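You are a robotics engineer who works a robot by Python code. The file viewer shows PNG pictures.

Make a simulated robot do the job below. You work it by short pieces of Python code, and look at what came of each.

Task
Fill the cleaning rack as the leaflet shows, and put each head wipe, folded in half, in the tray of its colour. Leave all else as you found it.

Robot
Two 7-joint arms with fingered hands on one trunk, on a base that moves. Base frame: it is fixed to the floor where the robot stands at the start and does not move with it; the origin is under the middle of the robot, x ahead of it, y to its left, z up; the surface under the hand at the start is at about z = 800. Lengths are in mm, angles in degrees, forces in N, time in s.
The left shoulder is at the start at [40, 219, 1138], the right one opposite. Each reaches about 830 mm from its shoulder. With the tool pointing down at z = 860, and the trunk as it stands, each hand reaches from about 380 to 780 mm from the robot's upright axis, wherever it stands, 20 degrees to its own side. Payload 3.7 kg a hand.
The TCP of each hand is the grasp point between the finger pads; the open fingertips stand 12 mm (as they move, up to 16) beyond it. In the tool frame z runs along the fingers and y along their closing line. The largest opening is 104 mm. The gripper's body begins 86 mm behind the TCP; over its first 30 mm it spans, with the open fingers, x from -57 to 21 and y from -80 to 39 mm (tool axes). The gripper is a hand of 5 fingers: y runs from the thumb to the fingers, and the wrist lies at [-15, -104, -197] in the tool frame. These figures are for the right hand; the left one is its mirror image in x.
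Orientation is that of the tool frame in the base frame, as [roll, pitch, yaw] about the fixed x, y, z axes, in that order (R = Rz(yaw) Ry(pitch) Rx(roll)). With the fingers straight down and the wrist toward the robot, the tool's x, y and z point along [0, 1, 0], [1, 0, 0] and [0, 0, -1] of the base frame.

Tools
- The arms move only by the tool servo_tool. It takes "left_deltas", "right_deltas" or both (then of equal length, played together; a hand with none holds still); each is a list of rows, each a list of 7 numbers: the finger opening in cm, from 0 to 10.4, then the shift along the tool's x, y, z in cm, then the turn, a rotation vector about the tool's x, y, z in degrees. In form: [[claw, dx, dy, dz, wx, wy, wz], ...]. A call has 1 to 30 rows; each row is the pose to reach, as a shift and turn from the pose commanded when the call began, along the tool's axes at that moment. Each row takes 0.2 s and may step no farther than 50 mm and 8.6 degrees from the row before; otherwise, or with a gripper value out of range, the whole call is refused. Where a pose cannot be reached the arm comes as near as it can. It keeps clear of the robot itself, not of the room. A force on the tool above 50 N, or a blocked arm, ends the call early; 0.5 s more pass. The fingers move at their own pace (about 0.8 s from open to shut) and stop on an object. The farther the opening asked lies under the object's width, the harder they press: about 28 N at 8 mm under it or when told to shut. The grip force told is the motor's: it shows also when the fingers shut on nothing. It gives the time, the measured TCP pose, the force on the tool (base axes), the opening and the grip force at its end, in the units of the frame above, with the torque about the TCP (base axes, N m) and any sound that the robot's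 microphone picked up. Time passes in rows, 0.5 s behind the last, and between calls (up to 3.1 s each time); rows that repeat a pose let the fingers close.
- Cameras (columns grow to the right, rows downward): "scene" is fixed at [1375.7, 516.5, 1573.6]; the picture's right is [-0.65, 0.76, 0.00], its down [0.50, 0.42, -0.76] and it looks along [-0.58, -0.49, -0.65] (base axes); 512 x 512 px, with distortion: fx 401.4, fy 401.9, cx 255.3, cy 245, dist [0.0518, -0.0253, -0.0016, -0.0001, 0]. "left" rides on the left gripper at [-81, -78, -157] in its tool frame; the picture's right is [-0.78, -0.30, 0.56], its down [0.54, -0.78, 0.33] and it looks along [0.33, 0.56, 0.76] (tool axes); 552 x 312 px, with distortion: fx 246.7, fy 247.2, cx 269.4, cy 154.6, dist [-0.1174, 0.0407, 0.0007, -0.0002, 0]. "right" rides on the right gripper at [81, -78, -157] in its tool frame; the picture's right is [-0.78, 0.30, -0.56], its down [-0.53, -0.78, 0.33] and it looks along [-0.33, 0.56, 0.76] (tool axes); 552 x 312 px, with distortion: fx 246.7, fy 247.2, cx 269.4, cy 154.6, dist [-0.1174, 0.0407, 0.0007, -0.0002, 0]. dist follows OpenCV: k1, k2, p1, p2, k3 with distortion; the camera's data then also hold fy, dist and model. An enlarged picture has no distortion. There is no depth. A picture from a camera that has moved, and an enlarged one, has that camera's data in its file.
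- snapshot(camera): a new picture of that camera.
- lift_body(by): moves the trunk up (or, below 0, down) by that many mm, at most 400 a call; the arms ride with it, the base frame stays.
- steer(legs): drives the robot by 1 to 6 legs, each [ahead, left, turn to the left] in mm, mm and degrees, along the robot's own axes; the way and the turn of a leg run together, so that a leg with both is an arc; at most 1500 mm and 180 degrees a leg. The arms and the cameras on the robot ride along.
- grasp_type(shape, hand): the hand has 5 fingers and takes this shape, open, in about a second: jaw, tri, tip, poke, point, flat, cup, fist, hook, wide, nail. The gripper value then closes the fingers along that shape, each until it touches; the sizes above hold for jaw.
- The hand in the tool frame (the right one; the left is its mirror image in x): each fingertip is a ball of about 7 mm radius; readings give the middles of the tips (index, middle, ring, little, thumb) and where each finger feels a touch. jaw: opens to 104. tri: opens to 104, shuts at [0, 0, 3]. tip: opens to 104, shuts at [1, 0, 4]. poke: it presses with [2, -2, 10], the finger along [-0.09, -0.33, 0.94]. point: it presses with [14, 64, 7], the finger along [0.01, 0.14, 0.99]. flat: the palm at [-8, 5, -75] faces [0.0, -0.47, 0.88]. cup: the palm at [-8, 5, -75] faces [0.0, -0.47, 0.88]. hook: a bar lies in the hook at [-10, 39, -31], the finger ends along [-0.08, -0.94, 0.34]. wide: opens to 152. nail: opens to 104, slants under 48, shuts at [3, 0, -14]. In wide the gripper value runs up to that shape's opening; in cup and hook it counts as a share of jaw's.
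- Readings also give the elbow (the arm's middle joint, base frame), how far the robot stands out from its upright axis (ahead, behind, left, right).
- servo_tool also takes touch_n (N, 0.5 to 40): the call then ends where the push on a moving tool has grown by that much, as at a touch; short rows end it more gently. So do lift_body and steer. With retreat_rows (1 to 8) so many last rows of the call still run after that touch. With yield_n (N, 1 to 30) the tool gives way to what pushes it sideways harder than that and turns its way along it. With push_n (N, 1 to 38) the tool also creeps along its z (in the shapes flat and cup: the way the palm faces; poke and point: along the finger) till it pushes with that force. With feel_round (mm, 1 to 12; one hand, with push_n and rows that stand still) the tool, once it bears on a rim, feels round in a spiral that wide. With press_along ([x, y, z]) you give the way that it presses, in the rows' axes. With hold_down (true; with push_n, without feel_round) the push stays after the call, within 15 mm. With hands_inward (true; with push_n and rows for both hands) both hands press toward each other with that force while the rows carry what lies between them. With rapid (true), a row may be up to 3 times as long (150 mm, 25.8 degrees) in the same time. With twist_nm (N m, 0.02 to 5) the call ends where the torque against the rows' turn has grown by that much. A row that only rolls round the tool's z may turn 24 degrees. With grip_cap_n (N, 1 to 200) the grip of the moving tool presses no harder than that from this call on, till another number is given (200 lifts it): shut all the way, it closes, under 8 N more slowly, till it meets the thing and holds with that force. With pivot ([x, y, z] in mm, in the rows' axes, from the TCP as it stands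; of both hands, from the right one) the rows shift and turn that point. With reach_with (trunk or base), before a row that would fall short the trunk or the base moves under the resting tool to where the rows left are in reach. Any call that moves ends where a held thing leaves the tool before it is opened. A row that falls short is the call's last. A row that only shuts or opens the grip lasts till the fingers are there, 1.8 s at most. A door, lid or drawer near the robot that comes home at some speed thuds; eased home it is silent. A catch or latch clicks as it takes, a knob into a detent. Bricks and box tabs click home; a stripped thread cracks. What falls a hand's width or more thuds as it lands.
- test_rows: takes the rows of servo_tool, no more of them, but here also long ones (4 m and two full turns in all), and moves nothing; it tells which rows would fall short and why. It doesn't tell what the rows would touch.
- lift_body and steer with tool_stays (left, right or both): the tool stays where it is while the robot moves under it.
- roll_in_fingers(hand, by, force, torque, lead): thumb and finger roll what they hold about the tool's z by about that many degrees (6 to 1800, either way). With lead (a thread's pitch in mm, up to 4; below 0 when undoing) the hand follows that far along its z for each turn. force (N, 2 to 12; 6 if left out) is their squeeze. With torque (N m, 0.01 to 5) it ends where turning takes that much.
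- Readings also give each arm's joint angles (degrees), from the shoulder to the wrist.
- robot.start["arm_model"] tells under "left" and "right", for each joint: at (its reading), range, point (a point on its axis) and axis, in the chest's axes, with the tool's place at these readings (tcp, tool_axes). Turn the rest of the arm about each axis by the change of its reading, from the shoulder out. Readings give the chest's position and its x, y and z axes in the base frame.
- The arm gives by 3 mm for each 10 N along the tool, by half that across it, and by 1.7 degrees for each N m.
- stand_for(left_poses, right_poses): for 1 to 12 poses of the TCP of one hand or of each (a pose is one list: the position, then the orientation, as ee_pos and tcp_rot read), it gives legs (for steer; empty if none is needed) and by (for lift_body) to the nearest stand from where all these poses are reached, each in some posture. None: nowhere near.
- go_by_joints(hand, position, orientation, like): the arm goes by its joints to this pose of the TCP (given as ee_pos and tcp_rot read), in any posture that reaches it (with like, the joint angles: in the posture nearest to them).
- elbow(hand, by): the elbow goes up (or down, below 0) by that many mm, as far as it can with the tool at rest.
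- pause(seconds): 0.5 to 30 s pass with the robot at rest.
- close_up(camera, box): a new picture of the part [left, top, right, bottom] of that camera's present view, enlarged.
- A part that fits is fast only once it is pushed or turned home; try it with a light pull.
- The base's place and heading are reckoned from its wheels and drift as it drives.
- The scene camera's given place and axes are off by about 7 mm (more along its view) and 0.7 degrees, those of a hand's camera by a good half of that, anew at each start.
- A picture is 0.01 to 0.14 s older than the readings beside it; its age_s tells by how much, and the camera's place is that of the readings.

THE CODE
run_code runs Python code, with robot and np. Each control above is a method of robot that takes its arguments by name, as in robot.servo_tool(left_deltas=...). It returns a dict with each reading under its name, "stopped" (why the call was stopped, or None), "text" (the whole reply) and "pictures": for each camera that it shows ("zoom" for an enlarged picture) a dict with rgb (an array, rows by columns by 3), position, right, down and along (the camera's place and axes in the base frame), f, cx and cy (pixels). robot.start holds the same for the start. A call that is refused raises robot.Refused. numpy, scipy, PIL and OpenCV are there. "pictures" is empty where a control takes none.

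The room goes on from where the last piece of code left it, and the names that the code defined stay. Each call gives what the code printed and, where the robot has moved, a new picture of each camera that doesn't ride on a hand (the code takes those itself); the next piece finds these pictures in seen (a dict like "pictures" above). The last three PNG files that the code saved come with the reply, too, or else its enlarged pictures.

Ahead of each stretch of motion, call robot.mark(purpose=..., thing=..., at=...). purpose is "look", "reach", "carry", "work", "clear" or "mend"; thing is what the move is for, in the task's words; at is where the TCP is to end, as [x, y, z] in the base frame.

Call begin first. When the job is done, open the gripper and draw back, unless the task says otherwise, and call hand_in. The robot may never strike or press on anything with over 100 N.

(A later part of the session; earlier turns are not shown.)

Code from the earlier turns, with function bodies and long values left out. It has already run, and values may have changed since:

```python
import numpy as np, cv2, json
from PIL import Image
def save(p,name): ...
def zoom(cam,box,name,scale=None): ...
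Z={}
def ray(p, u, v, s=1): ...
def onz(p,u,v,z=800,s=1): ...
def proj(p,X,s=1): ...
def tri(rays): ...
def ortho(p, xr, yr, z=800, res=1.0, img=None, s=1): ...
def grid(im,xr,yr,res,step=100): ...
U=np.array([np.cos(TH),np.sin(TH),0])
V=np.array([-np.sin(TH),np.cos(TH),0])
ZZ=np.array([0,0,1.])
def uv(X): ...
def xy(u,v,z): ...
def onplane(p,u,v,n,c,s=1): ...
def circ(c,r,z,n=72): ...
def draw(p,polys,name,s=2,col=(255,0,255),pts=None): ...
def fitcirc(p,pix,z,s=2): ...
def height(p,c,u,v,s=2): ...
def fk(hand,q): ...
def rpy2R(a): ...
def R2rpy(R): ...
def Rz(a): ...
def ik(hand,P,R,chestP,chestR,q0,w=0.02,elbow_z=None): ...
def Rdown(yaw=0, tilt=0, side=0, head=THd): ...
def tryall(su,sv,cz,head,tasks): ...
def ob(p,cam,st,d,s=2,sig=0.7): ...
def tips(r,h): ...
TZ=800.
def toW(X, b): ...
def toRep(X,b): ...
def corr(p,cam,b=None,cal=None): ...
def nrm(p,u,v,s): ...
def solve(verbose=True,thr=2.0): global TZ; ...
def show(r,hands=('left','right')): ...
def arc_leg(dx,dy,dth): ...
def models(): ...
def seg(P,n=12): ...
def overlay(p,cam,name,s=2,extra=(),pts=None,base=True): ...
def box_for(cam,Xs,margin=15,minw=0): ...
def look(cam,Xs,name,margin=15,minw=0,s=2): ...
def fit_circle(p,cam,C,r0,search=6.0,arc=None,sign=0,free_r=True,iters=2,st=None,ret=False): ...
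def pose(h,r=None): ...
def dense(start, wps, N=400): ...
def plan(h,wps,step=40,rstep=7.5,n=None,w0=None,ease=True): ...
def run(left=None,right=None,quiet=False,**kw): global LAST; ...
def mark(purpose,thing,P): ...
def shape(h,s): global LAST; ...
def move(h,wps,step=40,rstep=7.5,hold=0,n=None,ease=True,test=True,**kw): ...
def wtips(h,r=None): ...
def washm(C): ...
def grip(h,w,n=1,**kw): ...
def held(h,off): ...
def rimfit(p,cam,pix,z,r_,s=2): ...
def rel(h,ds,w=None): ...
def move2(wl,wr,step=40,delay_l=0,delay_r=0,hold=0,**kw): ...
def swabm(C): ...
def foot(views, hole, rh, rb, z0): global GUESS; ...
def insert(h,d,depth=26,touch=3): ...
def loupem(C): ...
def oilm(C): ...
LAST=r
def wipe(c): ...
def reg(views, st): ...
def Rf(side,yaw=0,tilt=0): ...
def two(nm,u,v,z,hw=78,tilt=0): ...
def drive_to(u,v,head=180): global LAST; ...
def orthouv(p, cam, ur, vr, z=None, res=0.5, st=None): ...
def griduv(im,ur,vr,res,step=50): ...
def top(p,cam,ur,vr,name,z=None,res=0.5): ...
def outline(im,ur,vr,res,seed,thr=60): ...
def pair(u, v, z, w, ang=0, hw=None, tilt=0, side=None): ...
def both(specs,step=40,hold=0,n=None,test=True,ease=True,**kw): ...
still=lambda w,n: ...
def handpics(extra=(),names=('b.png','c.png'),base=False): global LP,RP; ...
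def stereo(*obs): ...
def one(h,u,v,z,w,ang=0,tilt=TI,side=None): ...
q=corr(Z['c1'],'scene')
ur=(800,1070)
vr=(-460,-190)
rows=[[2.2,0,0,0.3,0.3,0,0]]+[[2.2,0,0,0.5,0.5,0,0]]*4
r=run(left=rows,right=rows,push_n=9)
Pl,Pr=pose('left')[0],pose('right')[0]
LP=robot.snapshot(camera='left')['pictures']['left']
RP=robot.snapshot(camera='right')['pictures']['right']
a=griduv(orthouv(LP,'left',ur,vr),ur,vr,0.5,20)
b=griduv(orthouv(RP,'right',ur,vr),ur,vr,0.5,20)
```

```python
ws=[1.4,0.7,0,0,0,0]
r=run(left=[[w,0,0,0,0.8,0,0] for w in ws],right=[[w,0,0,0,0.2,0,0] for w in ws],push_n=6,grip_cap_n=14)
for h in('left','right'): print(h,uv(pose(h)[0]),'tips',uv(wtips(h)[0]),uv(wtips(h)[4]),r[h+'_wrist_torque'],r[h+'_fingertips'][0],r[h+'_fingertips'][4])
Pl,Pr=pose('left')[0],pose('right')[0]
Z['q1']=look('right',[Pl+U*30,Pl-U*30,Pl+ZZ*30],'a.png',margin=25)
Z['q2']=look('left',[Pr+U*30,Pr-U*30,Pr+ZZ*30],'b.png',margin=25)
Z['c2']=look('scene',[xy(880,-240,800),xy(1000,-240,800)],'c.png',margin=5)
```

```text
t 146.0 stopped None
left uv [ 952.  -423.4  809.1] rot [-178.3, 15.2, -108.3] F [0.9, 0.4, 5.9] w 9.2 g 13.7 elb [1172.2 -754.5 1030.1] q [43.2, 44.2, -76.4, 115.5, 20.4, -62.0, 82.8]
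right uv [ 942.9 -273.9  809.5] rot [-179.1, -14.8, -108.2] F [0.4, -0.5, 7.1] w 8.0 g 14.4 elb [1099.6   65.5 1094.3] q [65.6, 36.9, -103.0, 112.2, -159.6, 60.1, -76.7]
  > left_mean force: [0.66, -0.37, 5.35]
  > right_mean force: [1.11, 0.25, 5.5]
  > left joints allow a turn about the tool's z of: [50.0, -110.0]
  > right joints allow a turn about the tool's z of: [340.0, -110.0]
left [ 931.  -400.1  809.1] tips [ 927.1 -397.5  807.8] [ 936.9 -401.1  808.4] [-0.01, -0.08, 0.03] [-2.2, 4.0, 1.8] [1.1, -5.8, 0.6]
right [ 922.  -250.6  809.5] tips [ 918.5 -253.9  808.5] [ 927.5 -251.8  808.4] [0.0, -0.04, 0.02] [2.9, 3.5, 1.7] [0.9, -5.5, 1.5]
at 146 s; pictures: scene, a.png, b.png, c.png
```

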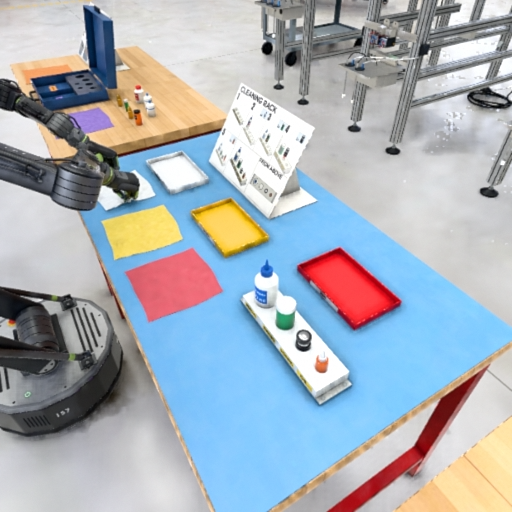

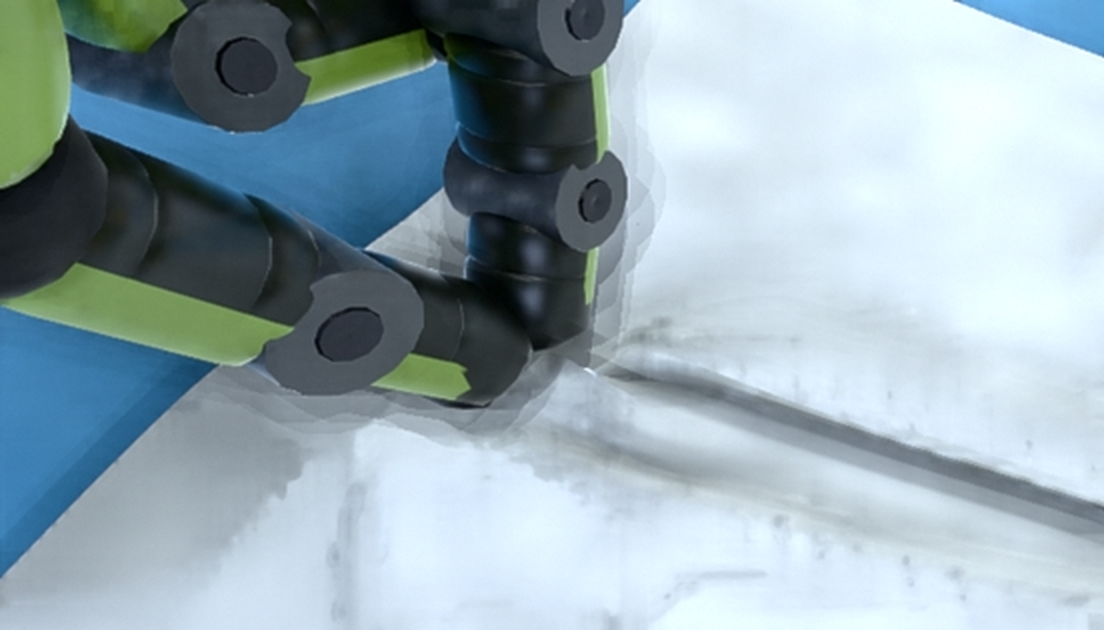

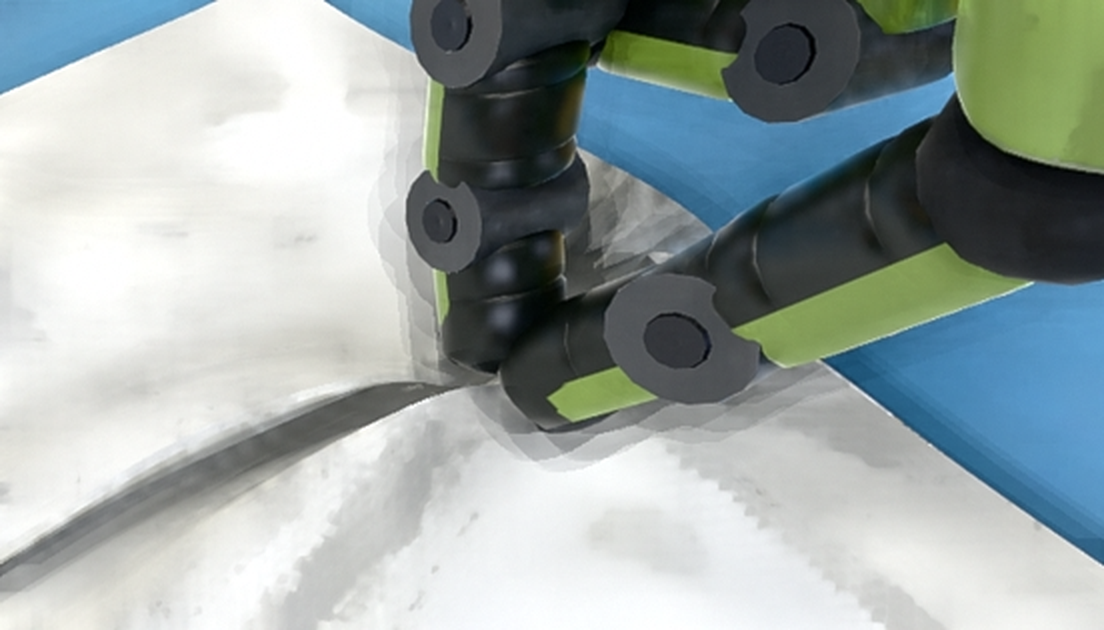

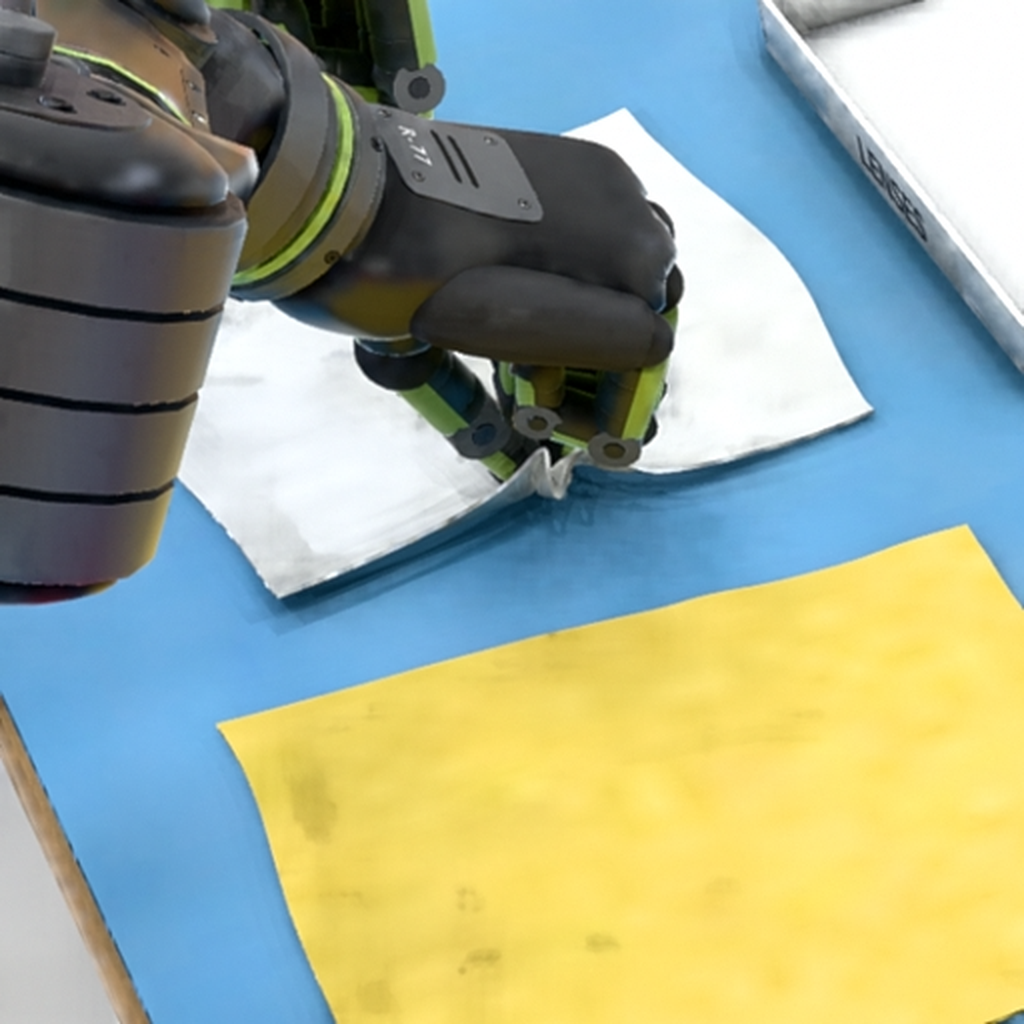

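```python
zs=[3,8,14,21,29,37,43]
r=run(left=rel('left',[ZZ*z+V*min(z,20)*0.1 for z in zs]),right=rel('right',[ZZ*z-V*min(z,20)*0.1 for z in zs]))
for h in('left','right'): print(h,uv(pose(h)[0]),'tips',uv(wtips(h)[0]),uv(wtips(h)[4]),r[h+'_fingertips'][0],r[h+'_fingertips'][4])
Z['c1']=look('scene',[xy(840,-430,800),xy(1040,-230,800),xy(1040,-430,860),xy(840,-230,800)],'a.png',margin=10)
handpics()
```

```text
t 147.2 stopped stopped in row 4 (left hand): the held thing left the tool; the commanded pose is now the measured one
left uv [ 952.2 -421.8  815.4] rot [-178.2, 15.2, -108.2] F [-0.4, 0.2, -0.1] w 0.0 g 0.1 elb [1173.3 -755.6 1034.3] q [43.5, 44.2, -76.0, 116.6, 20.9, -63.4, 82.7]
right uv [ 942.4 -274.3  817.5] rot [-179.1, -14.6, -108.2] F [0.7, 0.1, -0.6] w 5.5 g 6.9 elb [1100.2   63.9 1096.2] q [66.4, 37.1, -102.6, 113.4, -158.6, 61.1, -77.0]
  > left joints allow a turn about the tool's z of: [50.0, -110.0]
  > right joints allow a turn about the tool's z of: [330.0, -110.0]
  > stopped in row 4 (left hand): the held thing left the tool; the commanded pose is now the measured one
left [ 931.2 -398.5  815.4] tips [ 925.9 -394.8  812. ] [ 937.4 -398.1  812.9] [-2.6, 5.5, 4.1] [0.3, -6.1, 2.7]
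right [ 921.5 -251.   817.5] tips [ 917.5 -253.6  815.4] [ 928.4 -251.1  815.8] [2.0, 4.0, 2.6] [-0.3, -6.9, 1.8]
at 147 s; pictures: scene, a.png, b.png, c.png
```

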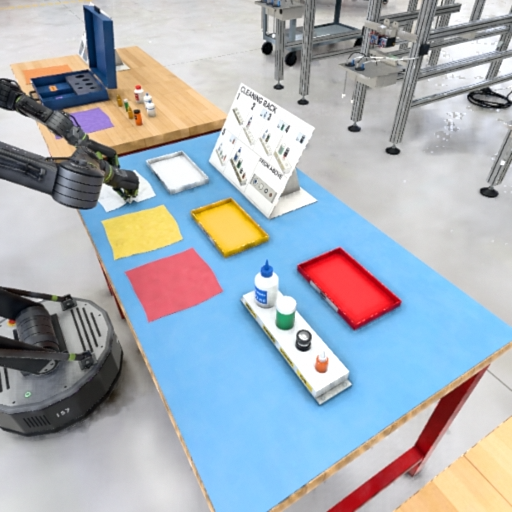

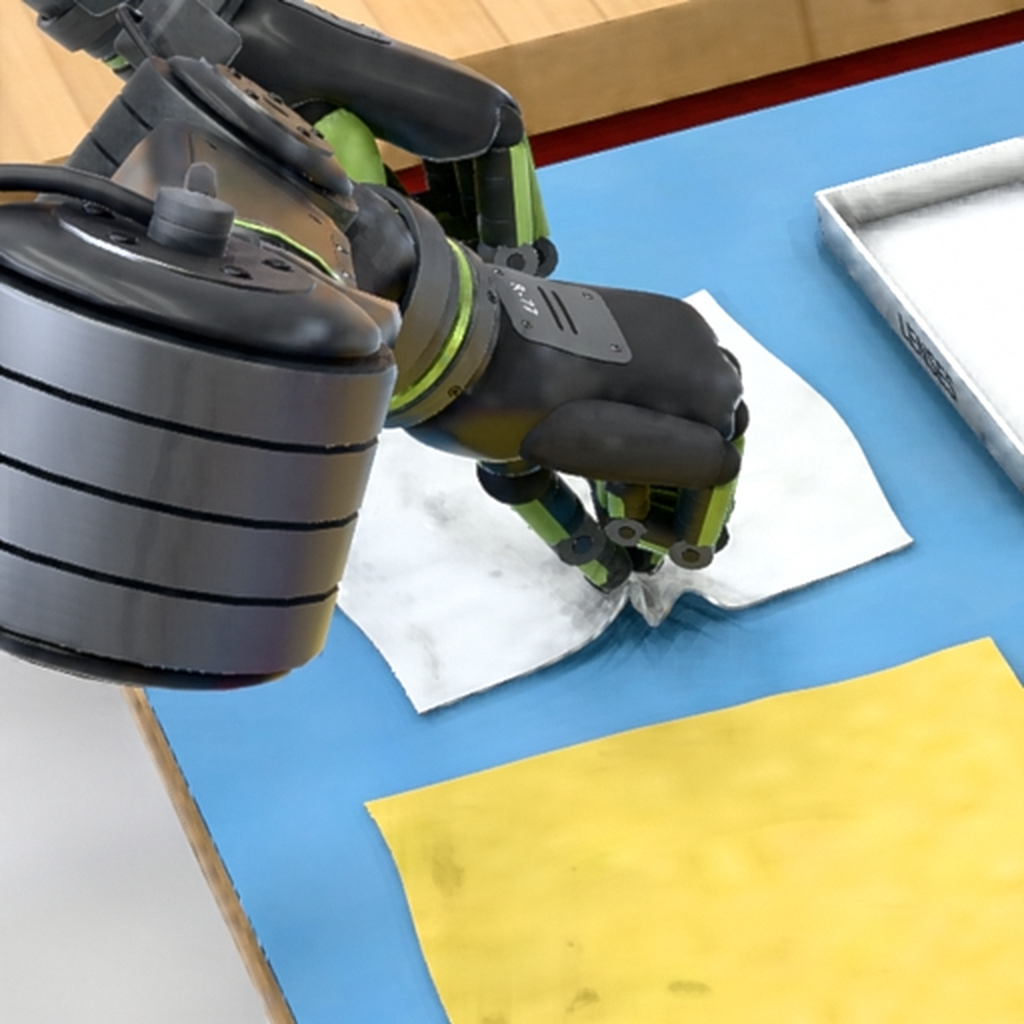

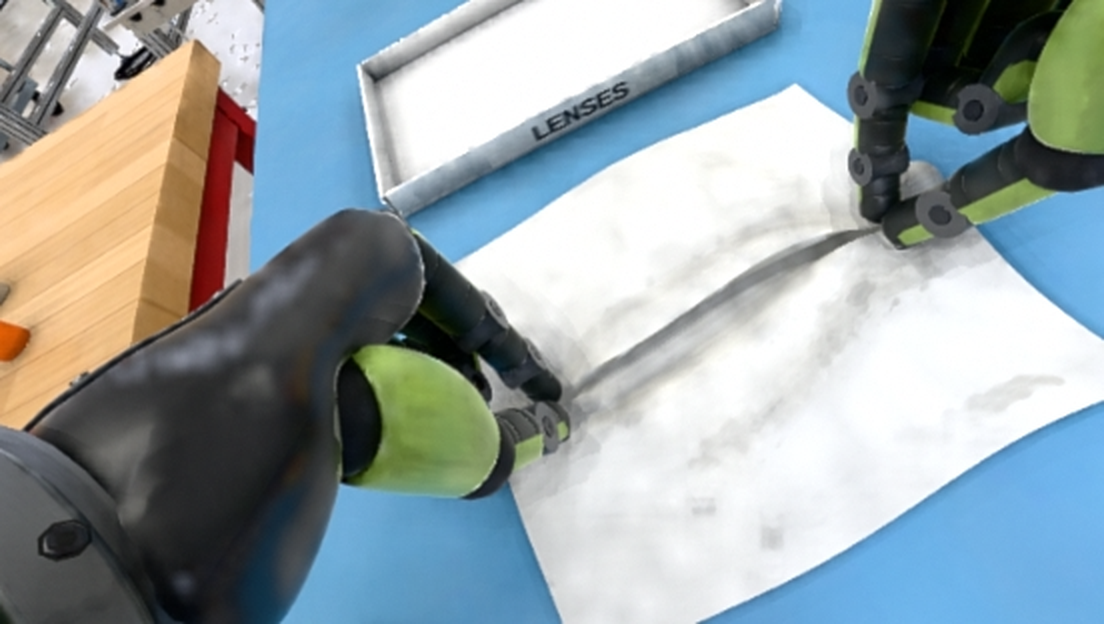

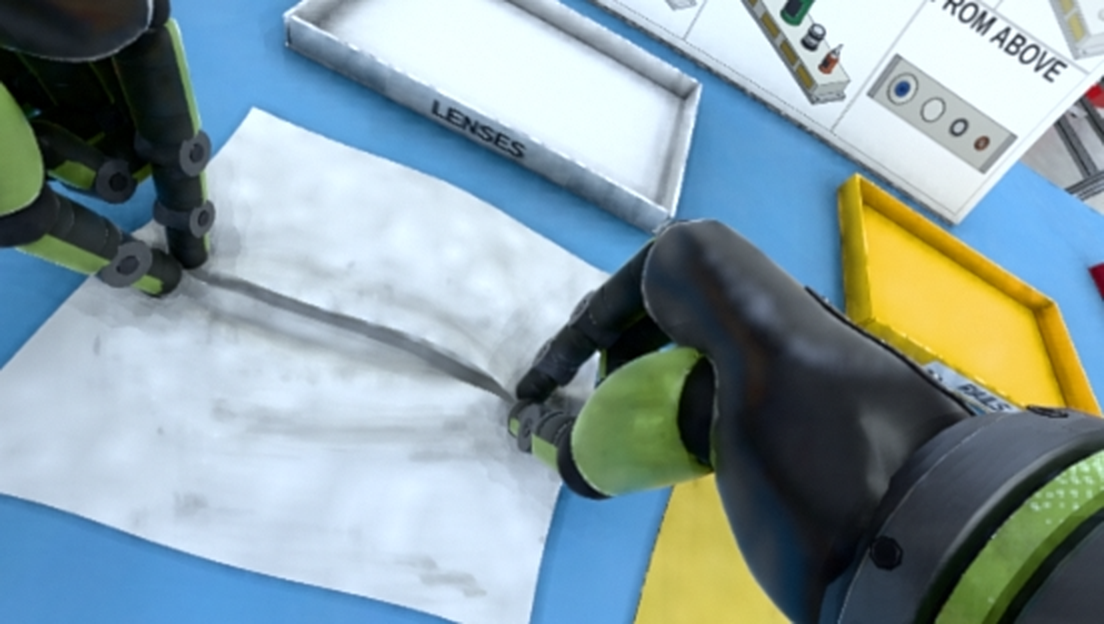

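```python
mark('mend','white head wipe',xy(921,-249,812))
ws=[0,0,0,0.6,1.2,1.8,2.4,2.9,2.9]
r=run(left=[[w,0,0,0.3,-1.0,0,0] for w in ws],right=[[w,0,0,0.4,-0.3,0,0] for w in ws],push_n=3,grip_cap_n=200)
for h in('left','right'): print(h,uv(pose(h)[0]),'tips',uv(wtips(h)[0]),uv(wtips(h)[4]),r[h+'_wrist_torque'])
Z['c1']=look('scene',[xy(840,-430,800),xy(1040,-230,800),xy(1040,-430,860),xy(840,-230,800)],'a.png',margin=10)
def tops(name='c.png',z=None,u_=None,v_=None):
    global LP,RP
    u_=u_ or ur; v_=v_ or vr
    LP=robot.snapshot(camera='left')['pictures']['left']; RP=robot.snapshot(camera='right')['pictures']['right']
    a=griduv(orthouv(LP,'left',u_,v_,z),u_,v_,0.5,20); b=griduv(orthouv(RP,'right',u_,v_,z),u_,v_,0.5,20)
    Image.fromarray(np.hstack([a,b])).save(name)
tops()
```

```text
t 150.7 stopped None
left uv [ 950.7 -421.8  810.8] rot [-179.0, 15.3, -108.0] F [0.1, -0.2, 0.7] w 27.2 g 5.2 elb [1174.9 -753.9 1032.1] q [42.4, 43.9, -75.9, 116.3, 18.7, -63.1, 83.6]
right uv [ 942.1 -275.9  810. ] rot [-179.0, -14.6, -108.3] F [-0.6, -0.5, -0.5] w 24.4 g 12.0 elb [1098.9   65.8 1093.3] q [65.6, 36.6, -102.7, 112.4, -159.3, 60.6, -76.8]
  > left_mean force: [0.36, -0.24, 2.5]
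  > right_mean force: [0.64, 0.19, 2.33]
  > left joints allow a turn about the tool's z of: [50.0, -110.0]
  > right joints allow a turn about the tool's z of: [330.0, -110.0]
left [ 929.8 -398.5  810.8] tips [ 917.  -397.2  808.7] [ 944.7 -397.4  810.7] [0.0, 0.0, 0.01]
right [ 921.2 -252.7  810. ] tips [ 913.4 -254.3  810.1] [ 928.4 -254.2  811.8] [-0.01, -0.01, -0.01]
at 151 s; pictures: scene, a.png, c.png
```

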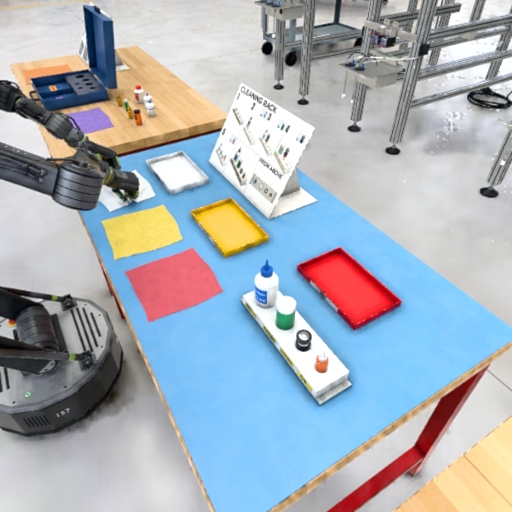

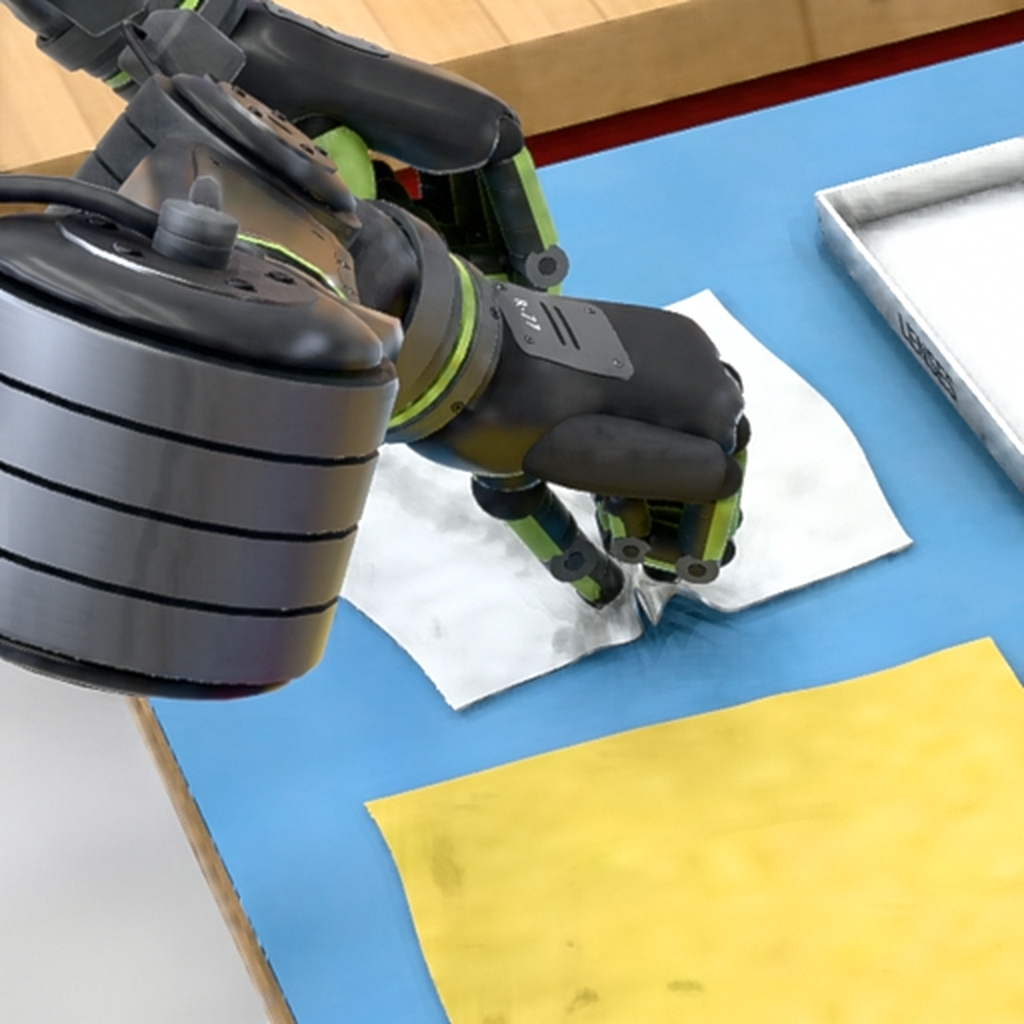

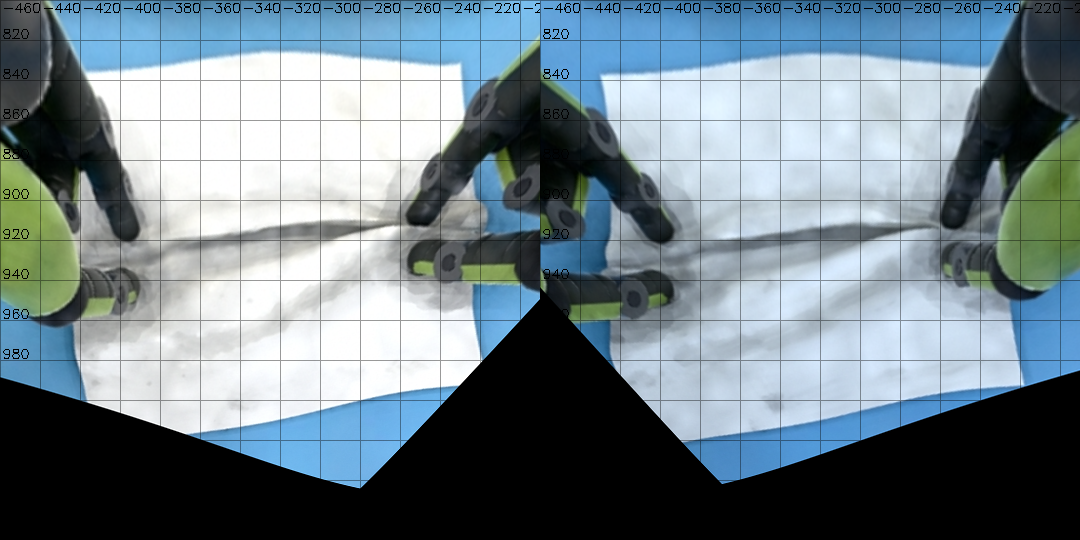

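```python
print(LAST['left_fingertips'],LAST['right_fingertips'])
Pl,Pr=pose('left')[0],pose('right')[0]
Z['q1']=look('right',[Pl+U*30,Pl-U*30,Pl+ZZ*30],'a.png',margin=25)
Z['q2']=look('left',[Pr+U*30,Pr-U*30,Pr+ZZ*30],'b.png',margin=25)
Z['c2']=look('scene',[xy(900,-240,810),xy(950,-240,810)],'c.png',margin=5)
r=robot.pause(seconds=0.5); LAST=r; show(r); print(r['left_fingertips'],r['right_fingertips'])
```

```text
[[-0.8, 12.8, 2.2], [9.0, -2.4, -49.5], [23.6, -6.5, -57.6], [36.5, -7.6, -64.3], [-1.0, -14.9, 0.6]] [[1.6, 7.8, 0.2], [-7.7, -4.1, -48.7], [-24.7, -7.1, -58.4], [-35.7, -7.7, -64.0], [1.9, -7.3, -1.2]]
t 151.9 stopped None
left uv [ 952.6 -421.1  811.5] rot [-179.3, 15.4, -108.0] F [0.2, -0.3, 2.0] w 16.1 g 0.1 elb [1170.2 -752.7 1033.6] q [42.4, 43.9, -75.9, 116.4, 18.6, -63.1, 83.7]
right uv [ 943.1 -275.5  812.2] rot [-179.1, -14.6, -108.2] F [0.9, 0.6, 2.6] w 12.8 g 0.5 elb [1098.9   65.8 1093.3] q [65.7, 36.6, -102.7, 112.6, -159.3, 60.7, -76.8]
  > left_mean force: [-0.1, -0.17, 1.76]
  > right_mean force: [-0.04, 0.6, 1.13]
[[-1.0, 14.3, 4.1], [8.9, -3.6, -49.9], [25.5, -7.3, -58.4], [36.5, -7.6, -64.3], [-1.7, -15.0, 3.0]] [[0.9, 12.2, 2.4], [-8.2, -3.3, -50.8], [-25.7, -6.1, -59.2], [-36.5, -8.2, -64.9], [0.2, -12.0, 2.2]]
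at 152 s; pictures: scene, a.png, b.png, c.png
```

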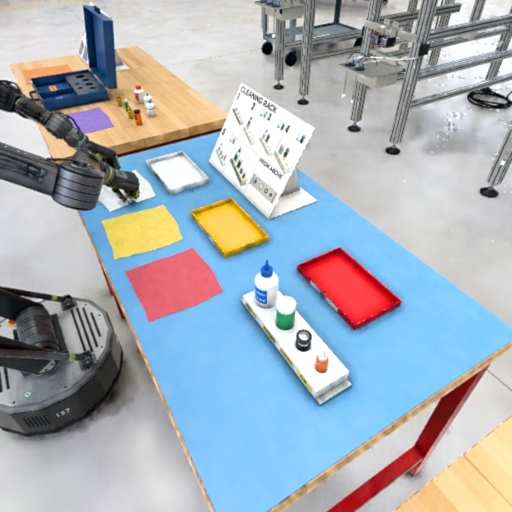

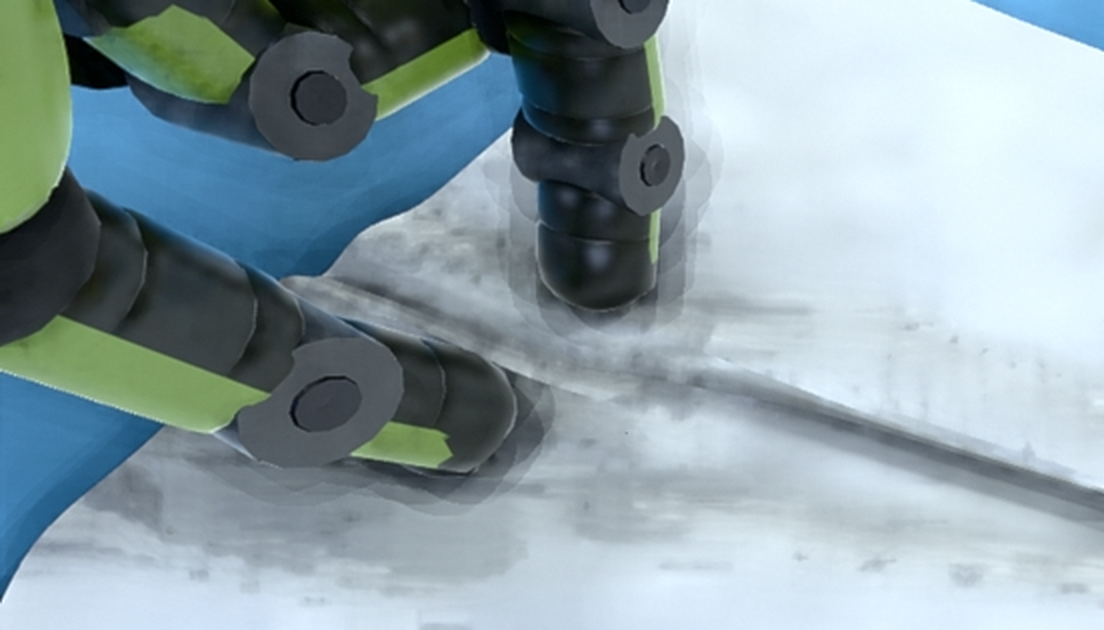

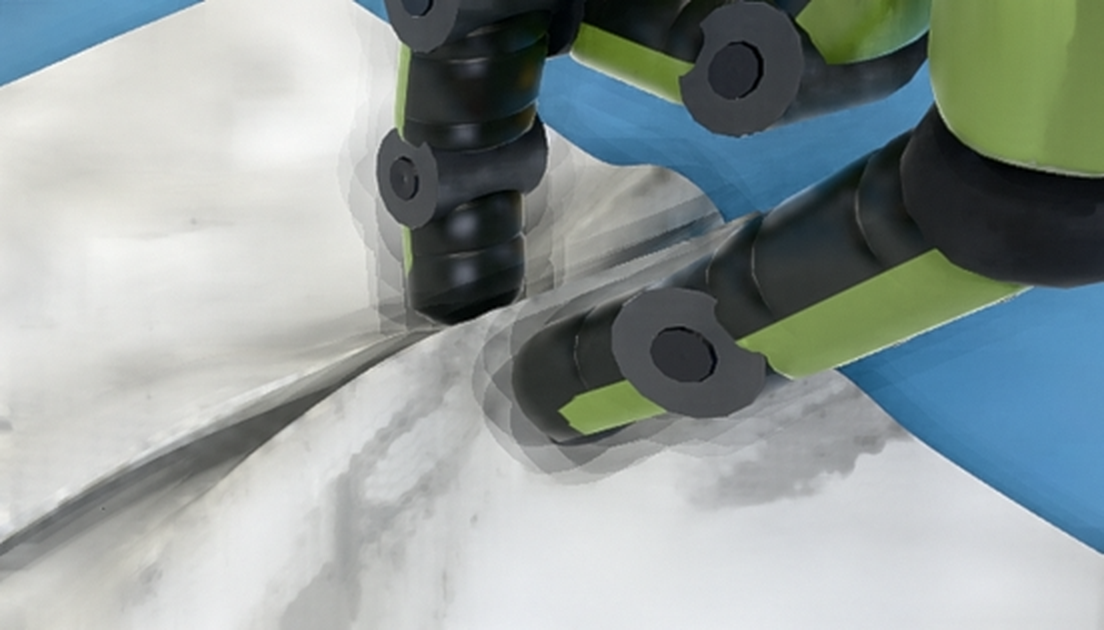

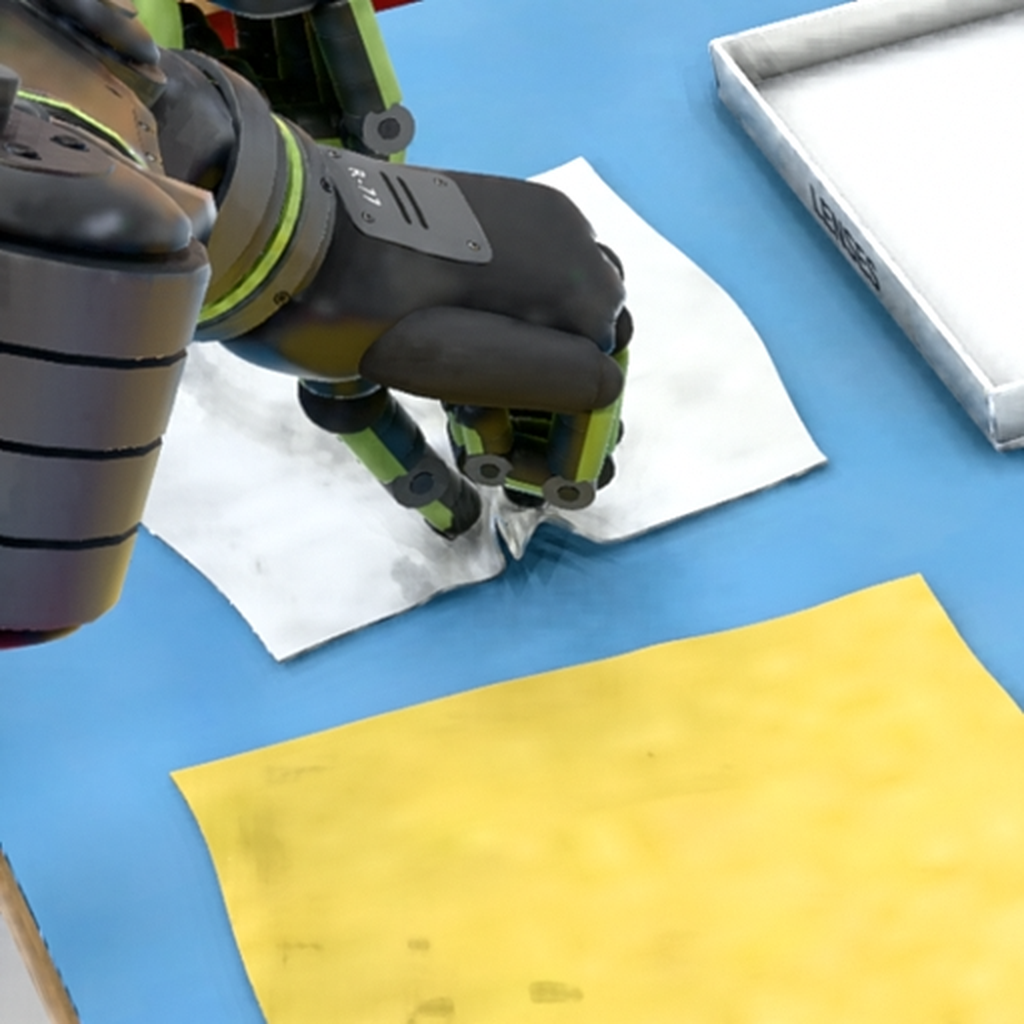

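```python
mark('mend','white head wipe',xy(1022,-250,812))
T0=-0.3
r=both([(one('left',933,-399,832,16,tilt=T0),one('right',924,-252,832,14,tilt=T0)),(one('left',975,-400,834,6,tilt=T0),one('right',955,-251,834,6,tilt=T0)),(one('left',1000,-400,817,6,tilt=T0),one('right',973,-250,817,6,tilt=T0))],step=22)
xs=(6,16,27,38,46,50)
dl=[-ZZ*3,-ZZ*4,-ZZ*4]+[-ZZ*4+U*x*24/50 for x in xs]
dr=[-ZZ*3,-ZZ*4,-ZZ*4]+[-ZZ*4+U*x for x in xs]
r=run(left=rel('left',dl),right=rel('right',dr),push_n=3)
for h in('left','right'): print(h,uv(pose(h)[0]))
Z['c1']=look('scene',[xy(840,-430,800),xy(1040,-230,800),xy(1040,-430,860),xy(840,-230,800)],'a.png',margin=10)
ur=(810,1080); tops()
```

```text
TEST: right hand would fall short: row 5, 6 (row 5: joint 5 at its end (1 is at the shoulder); short by 6.0 mm and 0.0 degrees; another posture of the arm reaches the last pose; with reach_with the robot looks for a place from which the rows are in reach)
left fingertips at the last pose, as now bent (base frame): [[823.0, -716.0, 813.0], [833.0, -744.0, 862.0], [830.0, -761.0, 866.0], [827.0, -773.0, 869.0], [851.0, -725.0, 814.0]]
right fingertips at the last pose, as now bent (base frame): [[845.0, -570.0, 813.0], [868.0, -554.0, 862.0], [876.0, -537.0, 866.0], [881.0, -526.0, 869.0], [869.0, -577.0, 813.0]]
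t 153.9 stopped None
left uv [ 973.1 -422.1  812.5] rot [-179.5, 15.3, -108.1] F [-3.0, 0.8, 3.6] w 17.5 g 0.4 elb [1183.5 -760.  1027.8] q [39.9, 45.4, -75.9, 120.3, 15.6, -64.7, 85.5]
right uv [ 982.6 -275.9  814.6] rot [-179.5, -14.8, -108.1] F [-1.9, -0.3, 4.5] w 12.7 g 0.1 elb [1111.4   70.4 1083.3] q [62.6, 38.3, -103.5, 120.0, -165.1, 66.3, -73.1]
  > left_touch: [[4.9, 16.4, 11.2], -, -, -, -]
  > right_touch: [[-5.3, 17.9, 11.5], -, -, -, -]
  > right hand out of reach, approached as far as the arm can: row 8 (row 8: joint 5 at its end (1 is at the shoulder); short by 4.0 mm and 0.0 degrees)
  > left joints allow a turn about the tool's z of: [50.0, -100.0]
  > right joints allow a turn about the tool's z of: [330.0, 0.0]
left [ 952.2 -398.8  812.5]
right [ 961.7 -252.6  814.6]
at 154 s; pictures: scene, a.png, c.png
```

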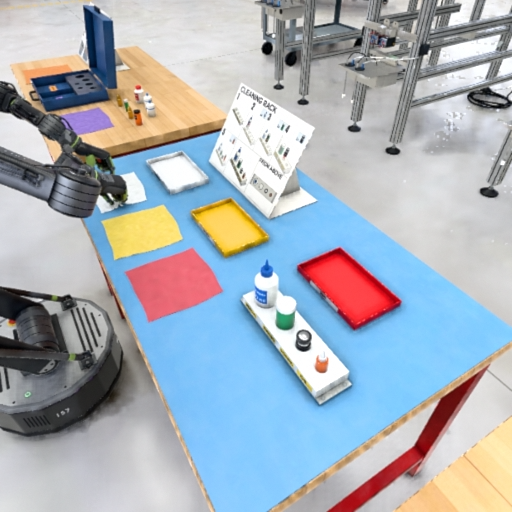

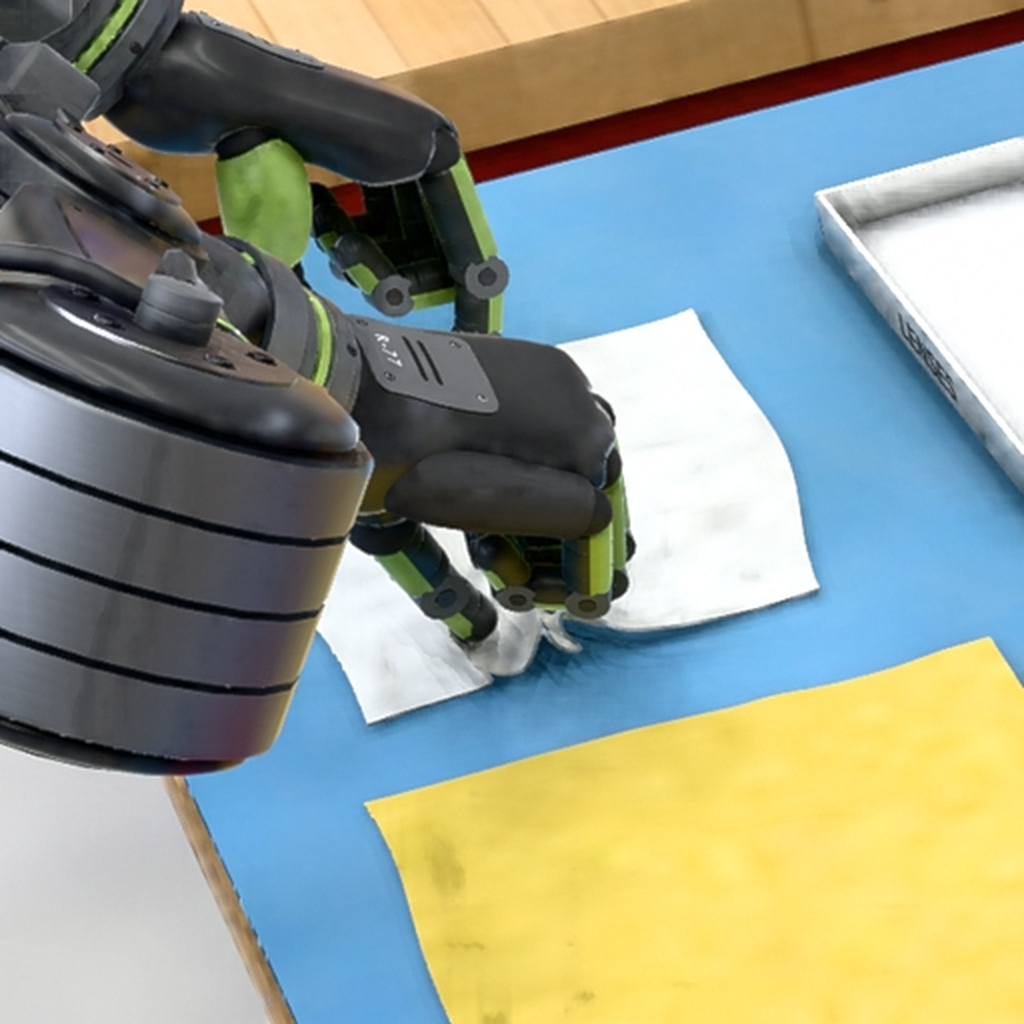

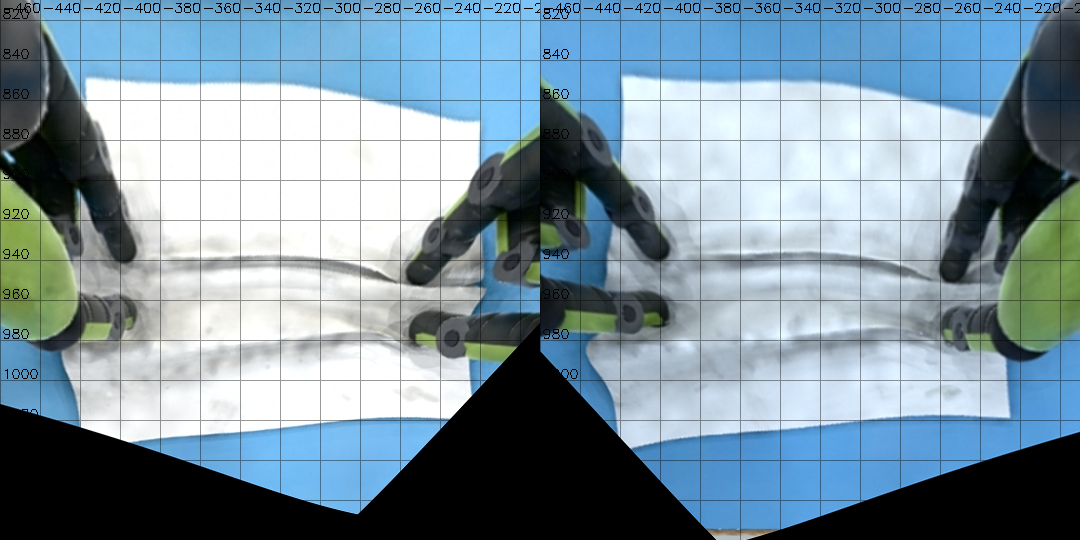

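```python
def both(specs,step=40,hold=0,n=None,test=True,ease=True,**kw):
    wl=[s[0] for s in specs]; wr=[s[1] for s in specs]
    if n is None: n=max(len(plan('left',wl,step,ease=ease)),len(plan('right',wr,step,ease=ease)))
    a=plan('left',wl,step,n=n,ease=ease); b=plan('right',wr,step,n=n,ease=ease); a+=[a[-1]]*hold; b+=[b[-1]]*hold
    if test:
        t=robot.test_rows(left_deltas=a,right_deltas=b)['text']
        if test=='only': print(len(a),t); return
        if not t.startswith('every row is in reach'): raise RuntimeError('TEST: '+t)
    r=run(left=a,right=b,**kw)
    for h,w in (('left',wl),('right',wr)): P,R=pose(h); print('  world',h,uv(P),'err',uv(P-w[-1][0]),'tips',uv(wtips(h)[0]),uv(wtips(h)[4]))
    if r['stopped'] and 'touch_n' not in kw: raise RuntimeError('stopped: '+str(r['stopped']))
    return r
mark('mend','white head wipe',xy(836,-250,812))
r=both([(one('left',949,-399,832,18,tilt=T0),one('right',956,-252,835,16,tilt=T0)),(one('left',900,-400,834,8,tilt=T0),one('right',915,-251,836,8,tilt=T0)),(one('left',870,-402,817,6,tilt=T0),one('right',888,-249,817,6,tilt=T0))],step=22)
xs=(6,16,27,38,48,53)
dl=[-ZZ*3,-ZZ*4,-ZZ*4]+[-ZZ*4-U*x*24/53 for x in xs]
dr=[-ZZ*3,-ZZ*4,-ZZ*4]+[-ZZ*4-U*x for x in xs]
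r=run(left=rel('left',dl),right=rel('right',dr),push_n=3)
for h in('left','right'): print(h,uv(pose(h)[0]))
Z['c1']=look('scene',[xy(840,-430,800),xy(1040,-230,800),xy(1040,-430,860),xy(840,-230,800)],'a.png',margin=10)
ur=(800,1070); tops()
```

```text
t 155.8 stopped None
left uv [ 893.5 -425.7  814.4] rot [-179.3, 14.8, -108.5] F [0.2, 0.8, 0.4] w 6.6 g 0.1 elb [1149.9 -738.9 1038.2] q [47.2, 40.3, -74.2, 105.2, 26.0, -58.2, 76.1]
right uv [ 910.9 -272.1  813. ] rot [-179.5, -14.8, -108.7] F [-0.6, 0.1, 0.9] w 5.5 g 0.1 elb [1078.3   50.6 1127. ] q [75.4, 33.5, -112.4, 107.0, -156.1, 53.9, -70.9]
  > left joints allow a turn about the tool's z of: [40.0, -130.0]
  > right joints allow a turn about the tool's z of: [340.0, -110.0]
  world left [ 872.5 -402.4  814.4] err [ 2.5 -0.4 -2.6] tips [ 861.8 -400.3  811.1] [ 884.  -401.8  811.8]
  world right [ 890.  -248.8  813. ] err [ 2.   0.2 -4. ] tips [ 880.  -251.3  809.6] [ 901.  -249.7  810. ]
t 158.1 stopped None
left uv [ 868.3 -425.7  812.8] rot [-179.3, 14.8, -108.5] F [0.4, 0.0, -0.3] w 5.6 g 0.1 elb [1140.8 -731.  1040.5] q [48.7, 38.2, -73.6, 99.7, 28.6, -56.2, 73.0]
right uv [ 857.8 -272.   812. ] rot [-179.4, -14.8, -108.7] F [1.2, 0.3, 3.6] w 6.7 g 2.5 elb [1068.5   32.3 1136.9] q [77.1, 29.9, -112.0, 95.2, -149.0, 46.2, -77.3]
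  > right_touch: [-, -, -, -, [-4.4, -8.8, 10.0]]
  > left joints allow a turn about the tool's z of: [40.0, -160.0]
  > right joints allow a turn about the tool's z of: [130.0, -110.0]
left [ 847.3 -402.4  812.8]
right [ 836.9 -248.7  812. ]
at 158 s; pictures: scene, a.png, c.png
```

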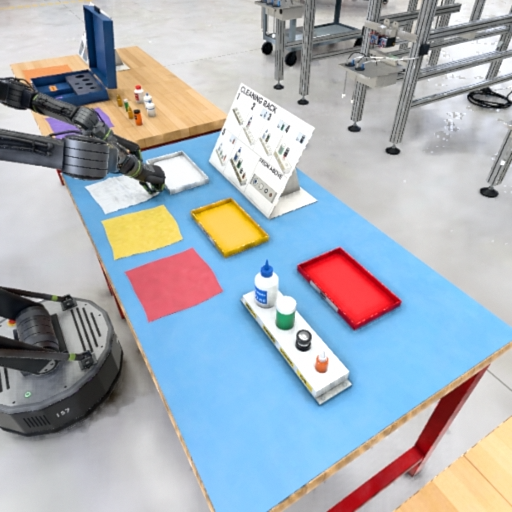

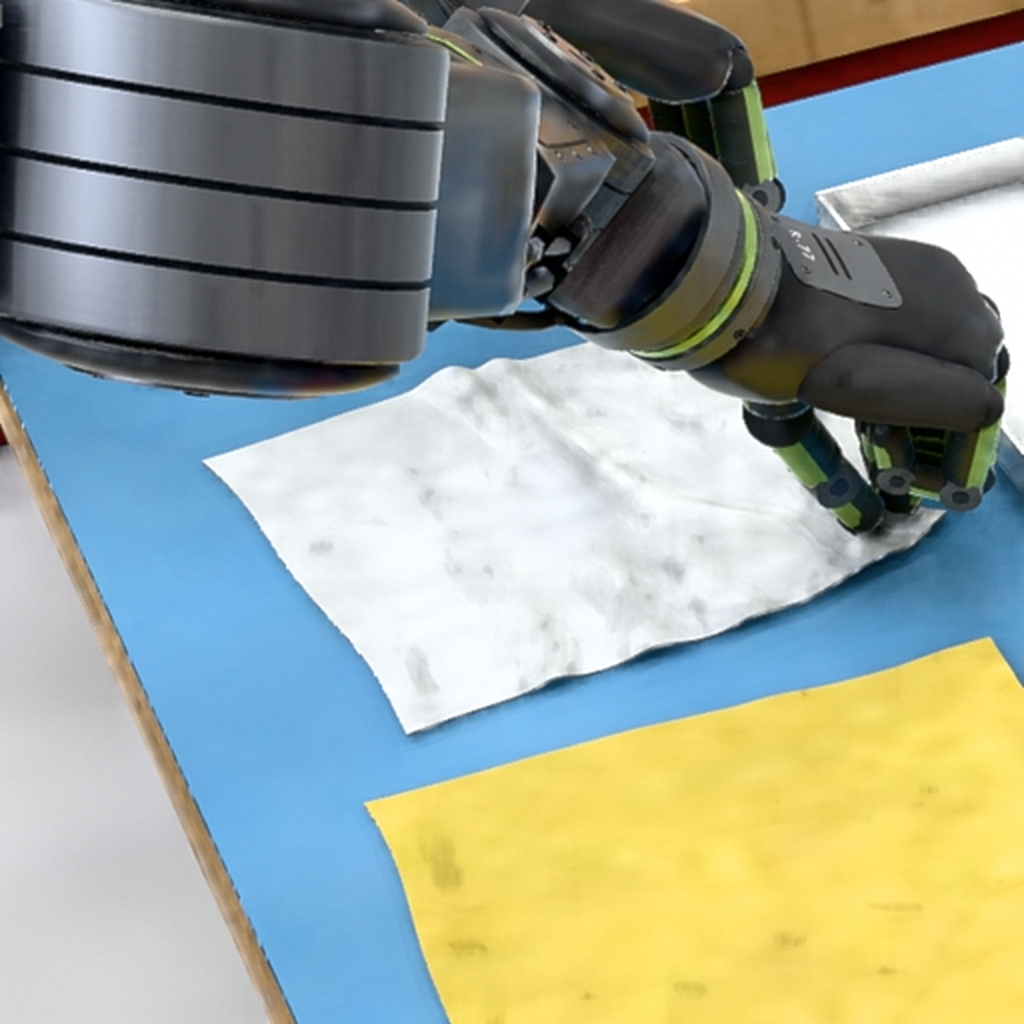

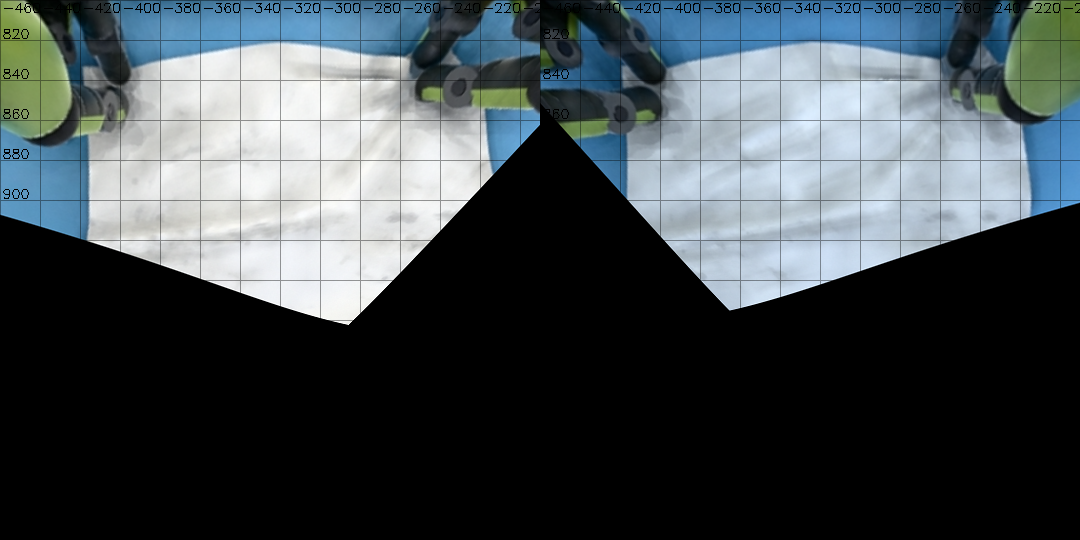

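```python
q=corr(Z['c1'],'scene'); print(uv(onz(q,204,461,TZ+2,2)),uv(onz(q,410,734,TZ+2,2)),uv(onz(q,945,512,TZ+2,2)))
mark('reach','white head wipe',xy(919,-246,812))
T0=-0.1
r=both([(one('left',855,-402,828,14,tilt=T0),one('right',846,-249,828,14,tilt=T0)),(one('left',905,-402,831,42,tilt=T0),one('right',895,-247,831,42,tilt=T0)),(one('left',930,-402,822,42,tilt=T0),one('right',918,-246,822,42,tilt=T0))],step=25)
Z['c1']=look('scene',[xy(840,-430,800),xy(1040,-230,800),xy(1040,-430,860),xy(840,-230,800)],'a.png',margin=10)
tops()
```

```text
[1029.2 -408.1  801.4] [1012.8 -212.9  801.4] [ 822.8 -243.3  801.4]
t 159.8 stopped None
left uv [ 953.3 -424.5  821.7] rot [179.9, 15.2, -108.3] F [0.6, -0.7, -0.2] w 40.5 g 0.0 elb [1173.9 -756.6 1034.2] q [42.0, 44.7, -74.4, 118.3, 18.6, -64.5, 83.1]
right uv [ 936.6 -270.2  818.4] rot [-179.6, -15.2, -108.1] F [-0.5, 0.5, 0.5] w 40.7 g 0.0 elb [1087.7   60.3 1124.8] q [74.1, 36.1, -111.8, 113.2, -159.1, 57.4, -69.7]
  > left joints allow a turn about the tool's z of: [50.0, -110.0]
  > right joints allow a turn about the tool's z of: [340.0, -110.0]
  world left [ 932.4 -401.2  821.7] err [ 2.4  0.8 -0.3] tips [ 904.  -400.   817.8] [ 961.2 -400.3  818.4]
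  world right [ 915.7 -246.9  818.4] err [-2.3 -0.9 -3.6] tips [ 887.2 -248.   814.5] [ 944.7 -246.6  815.6]
at 160 s; pictures: scene, a.png, c.png
```

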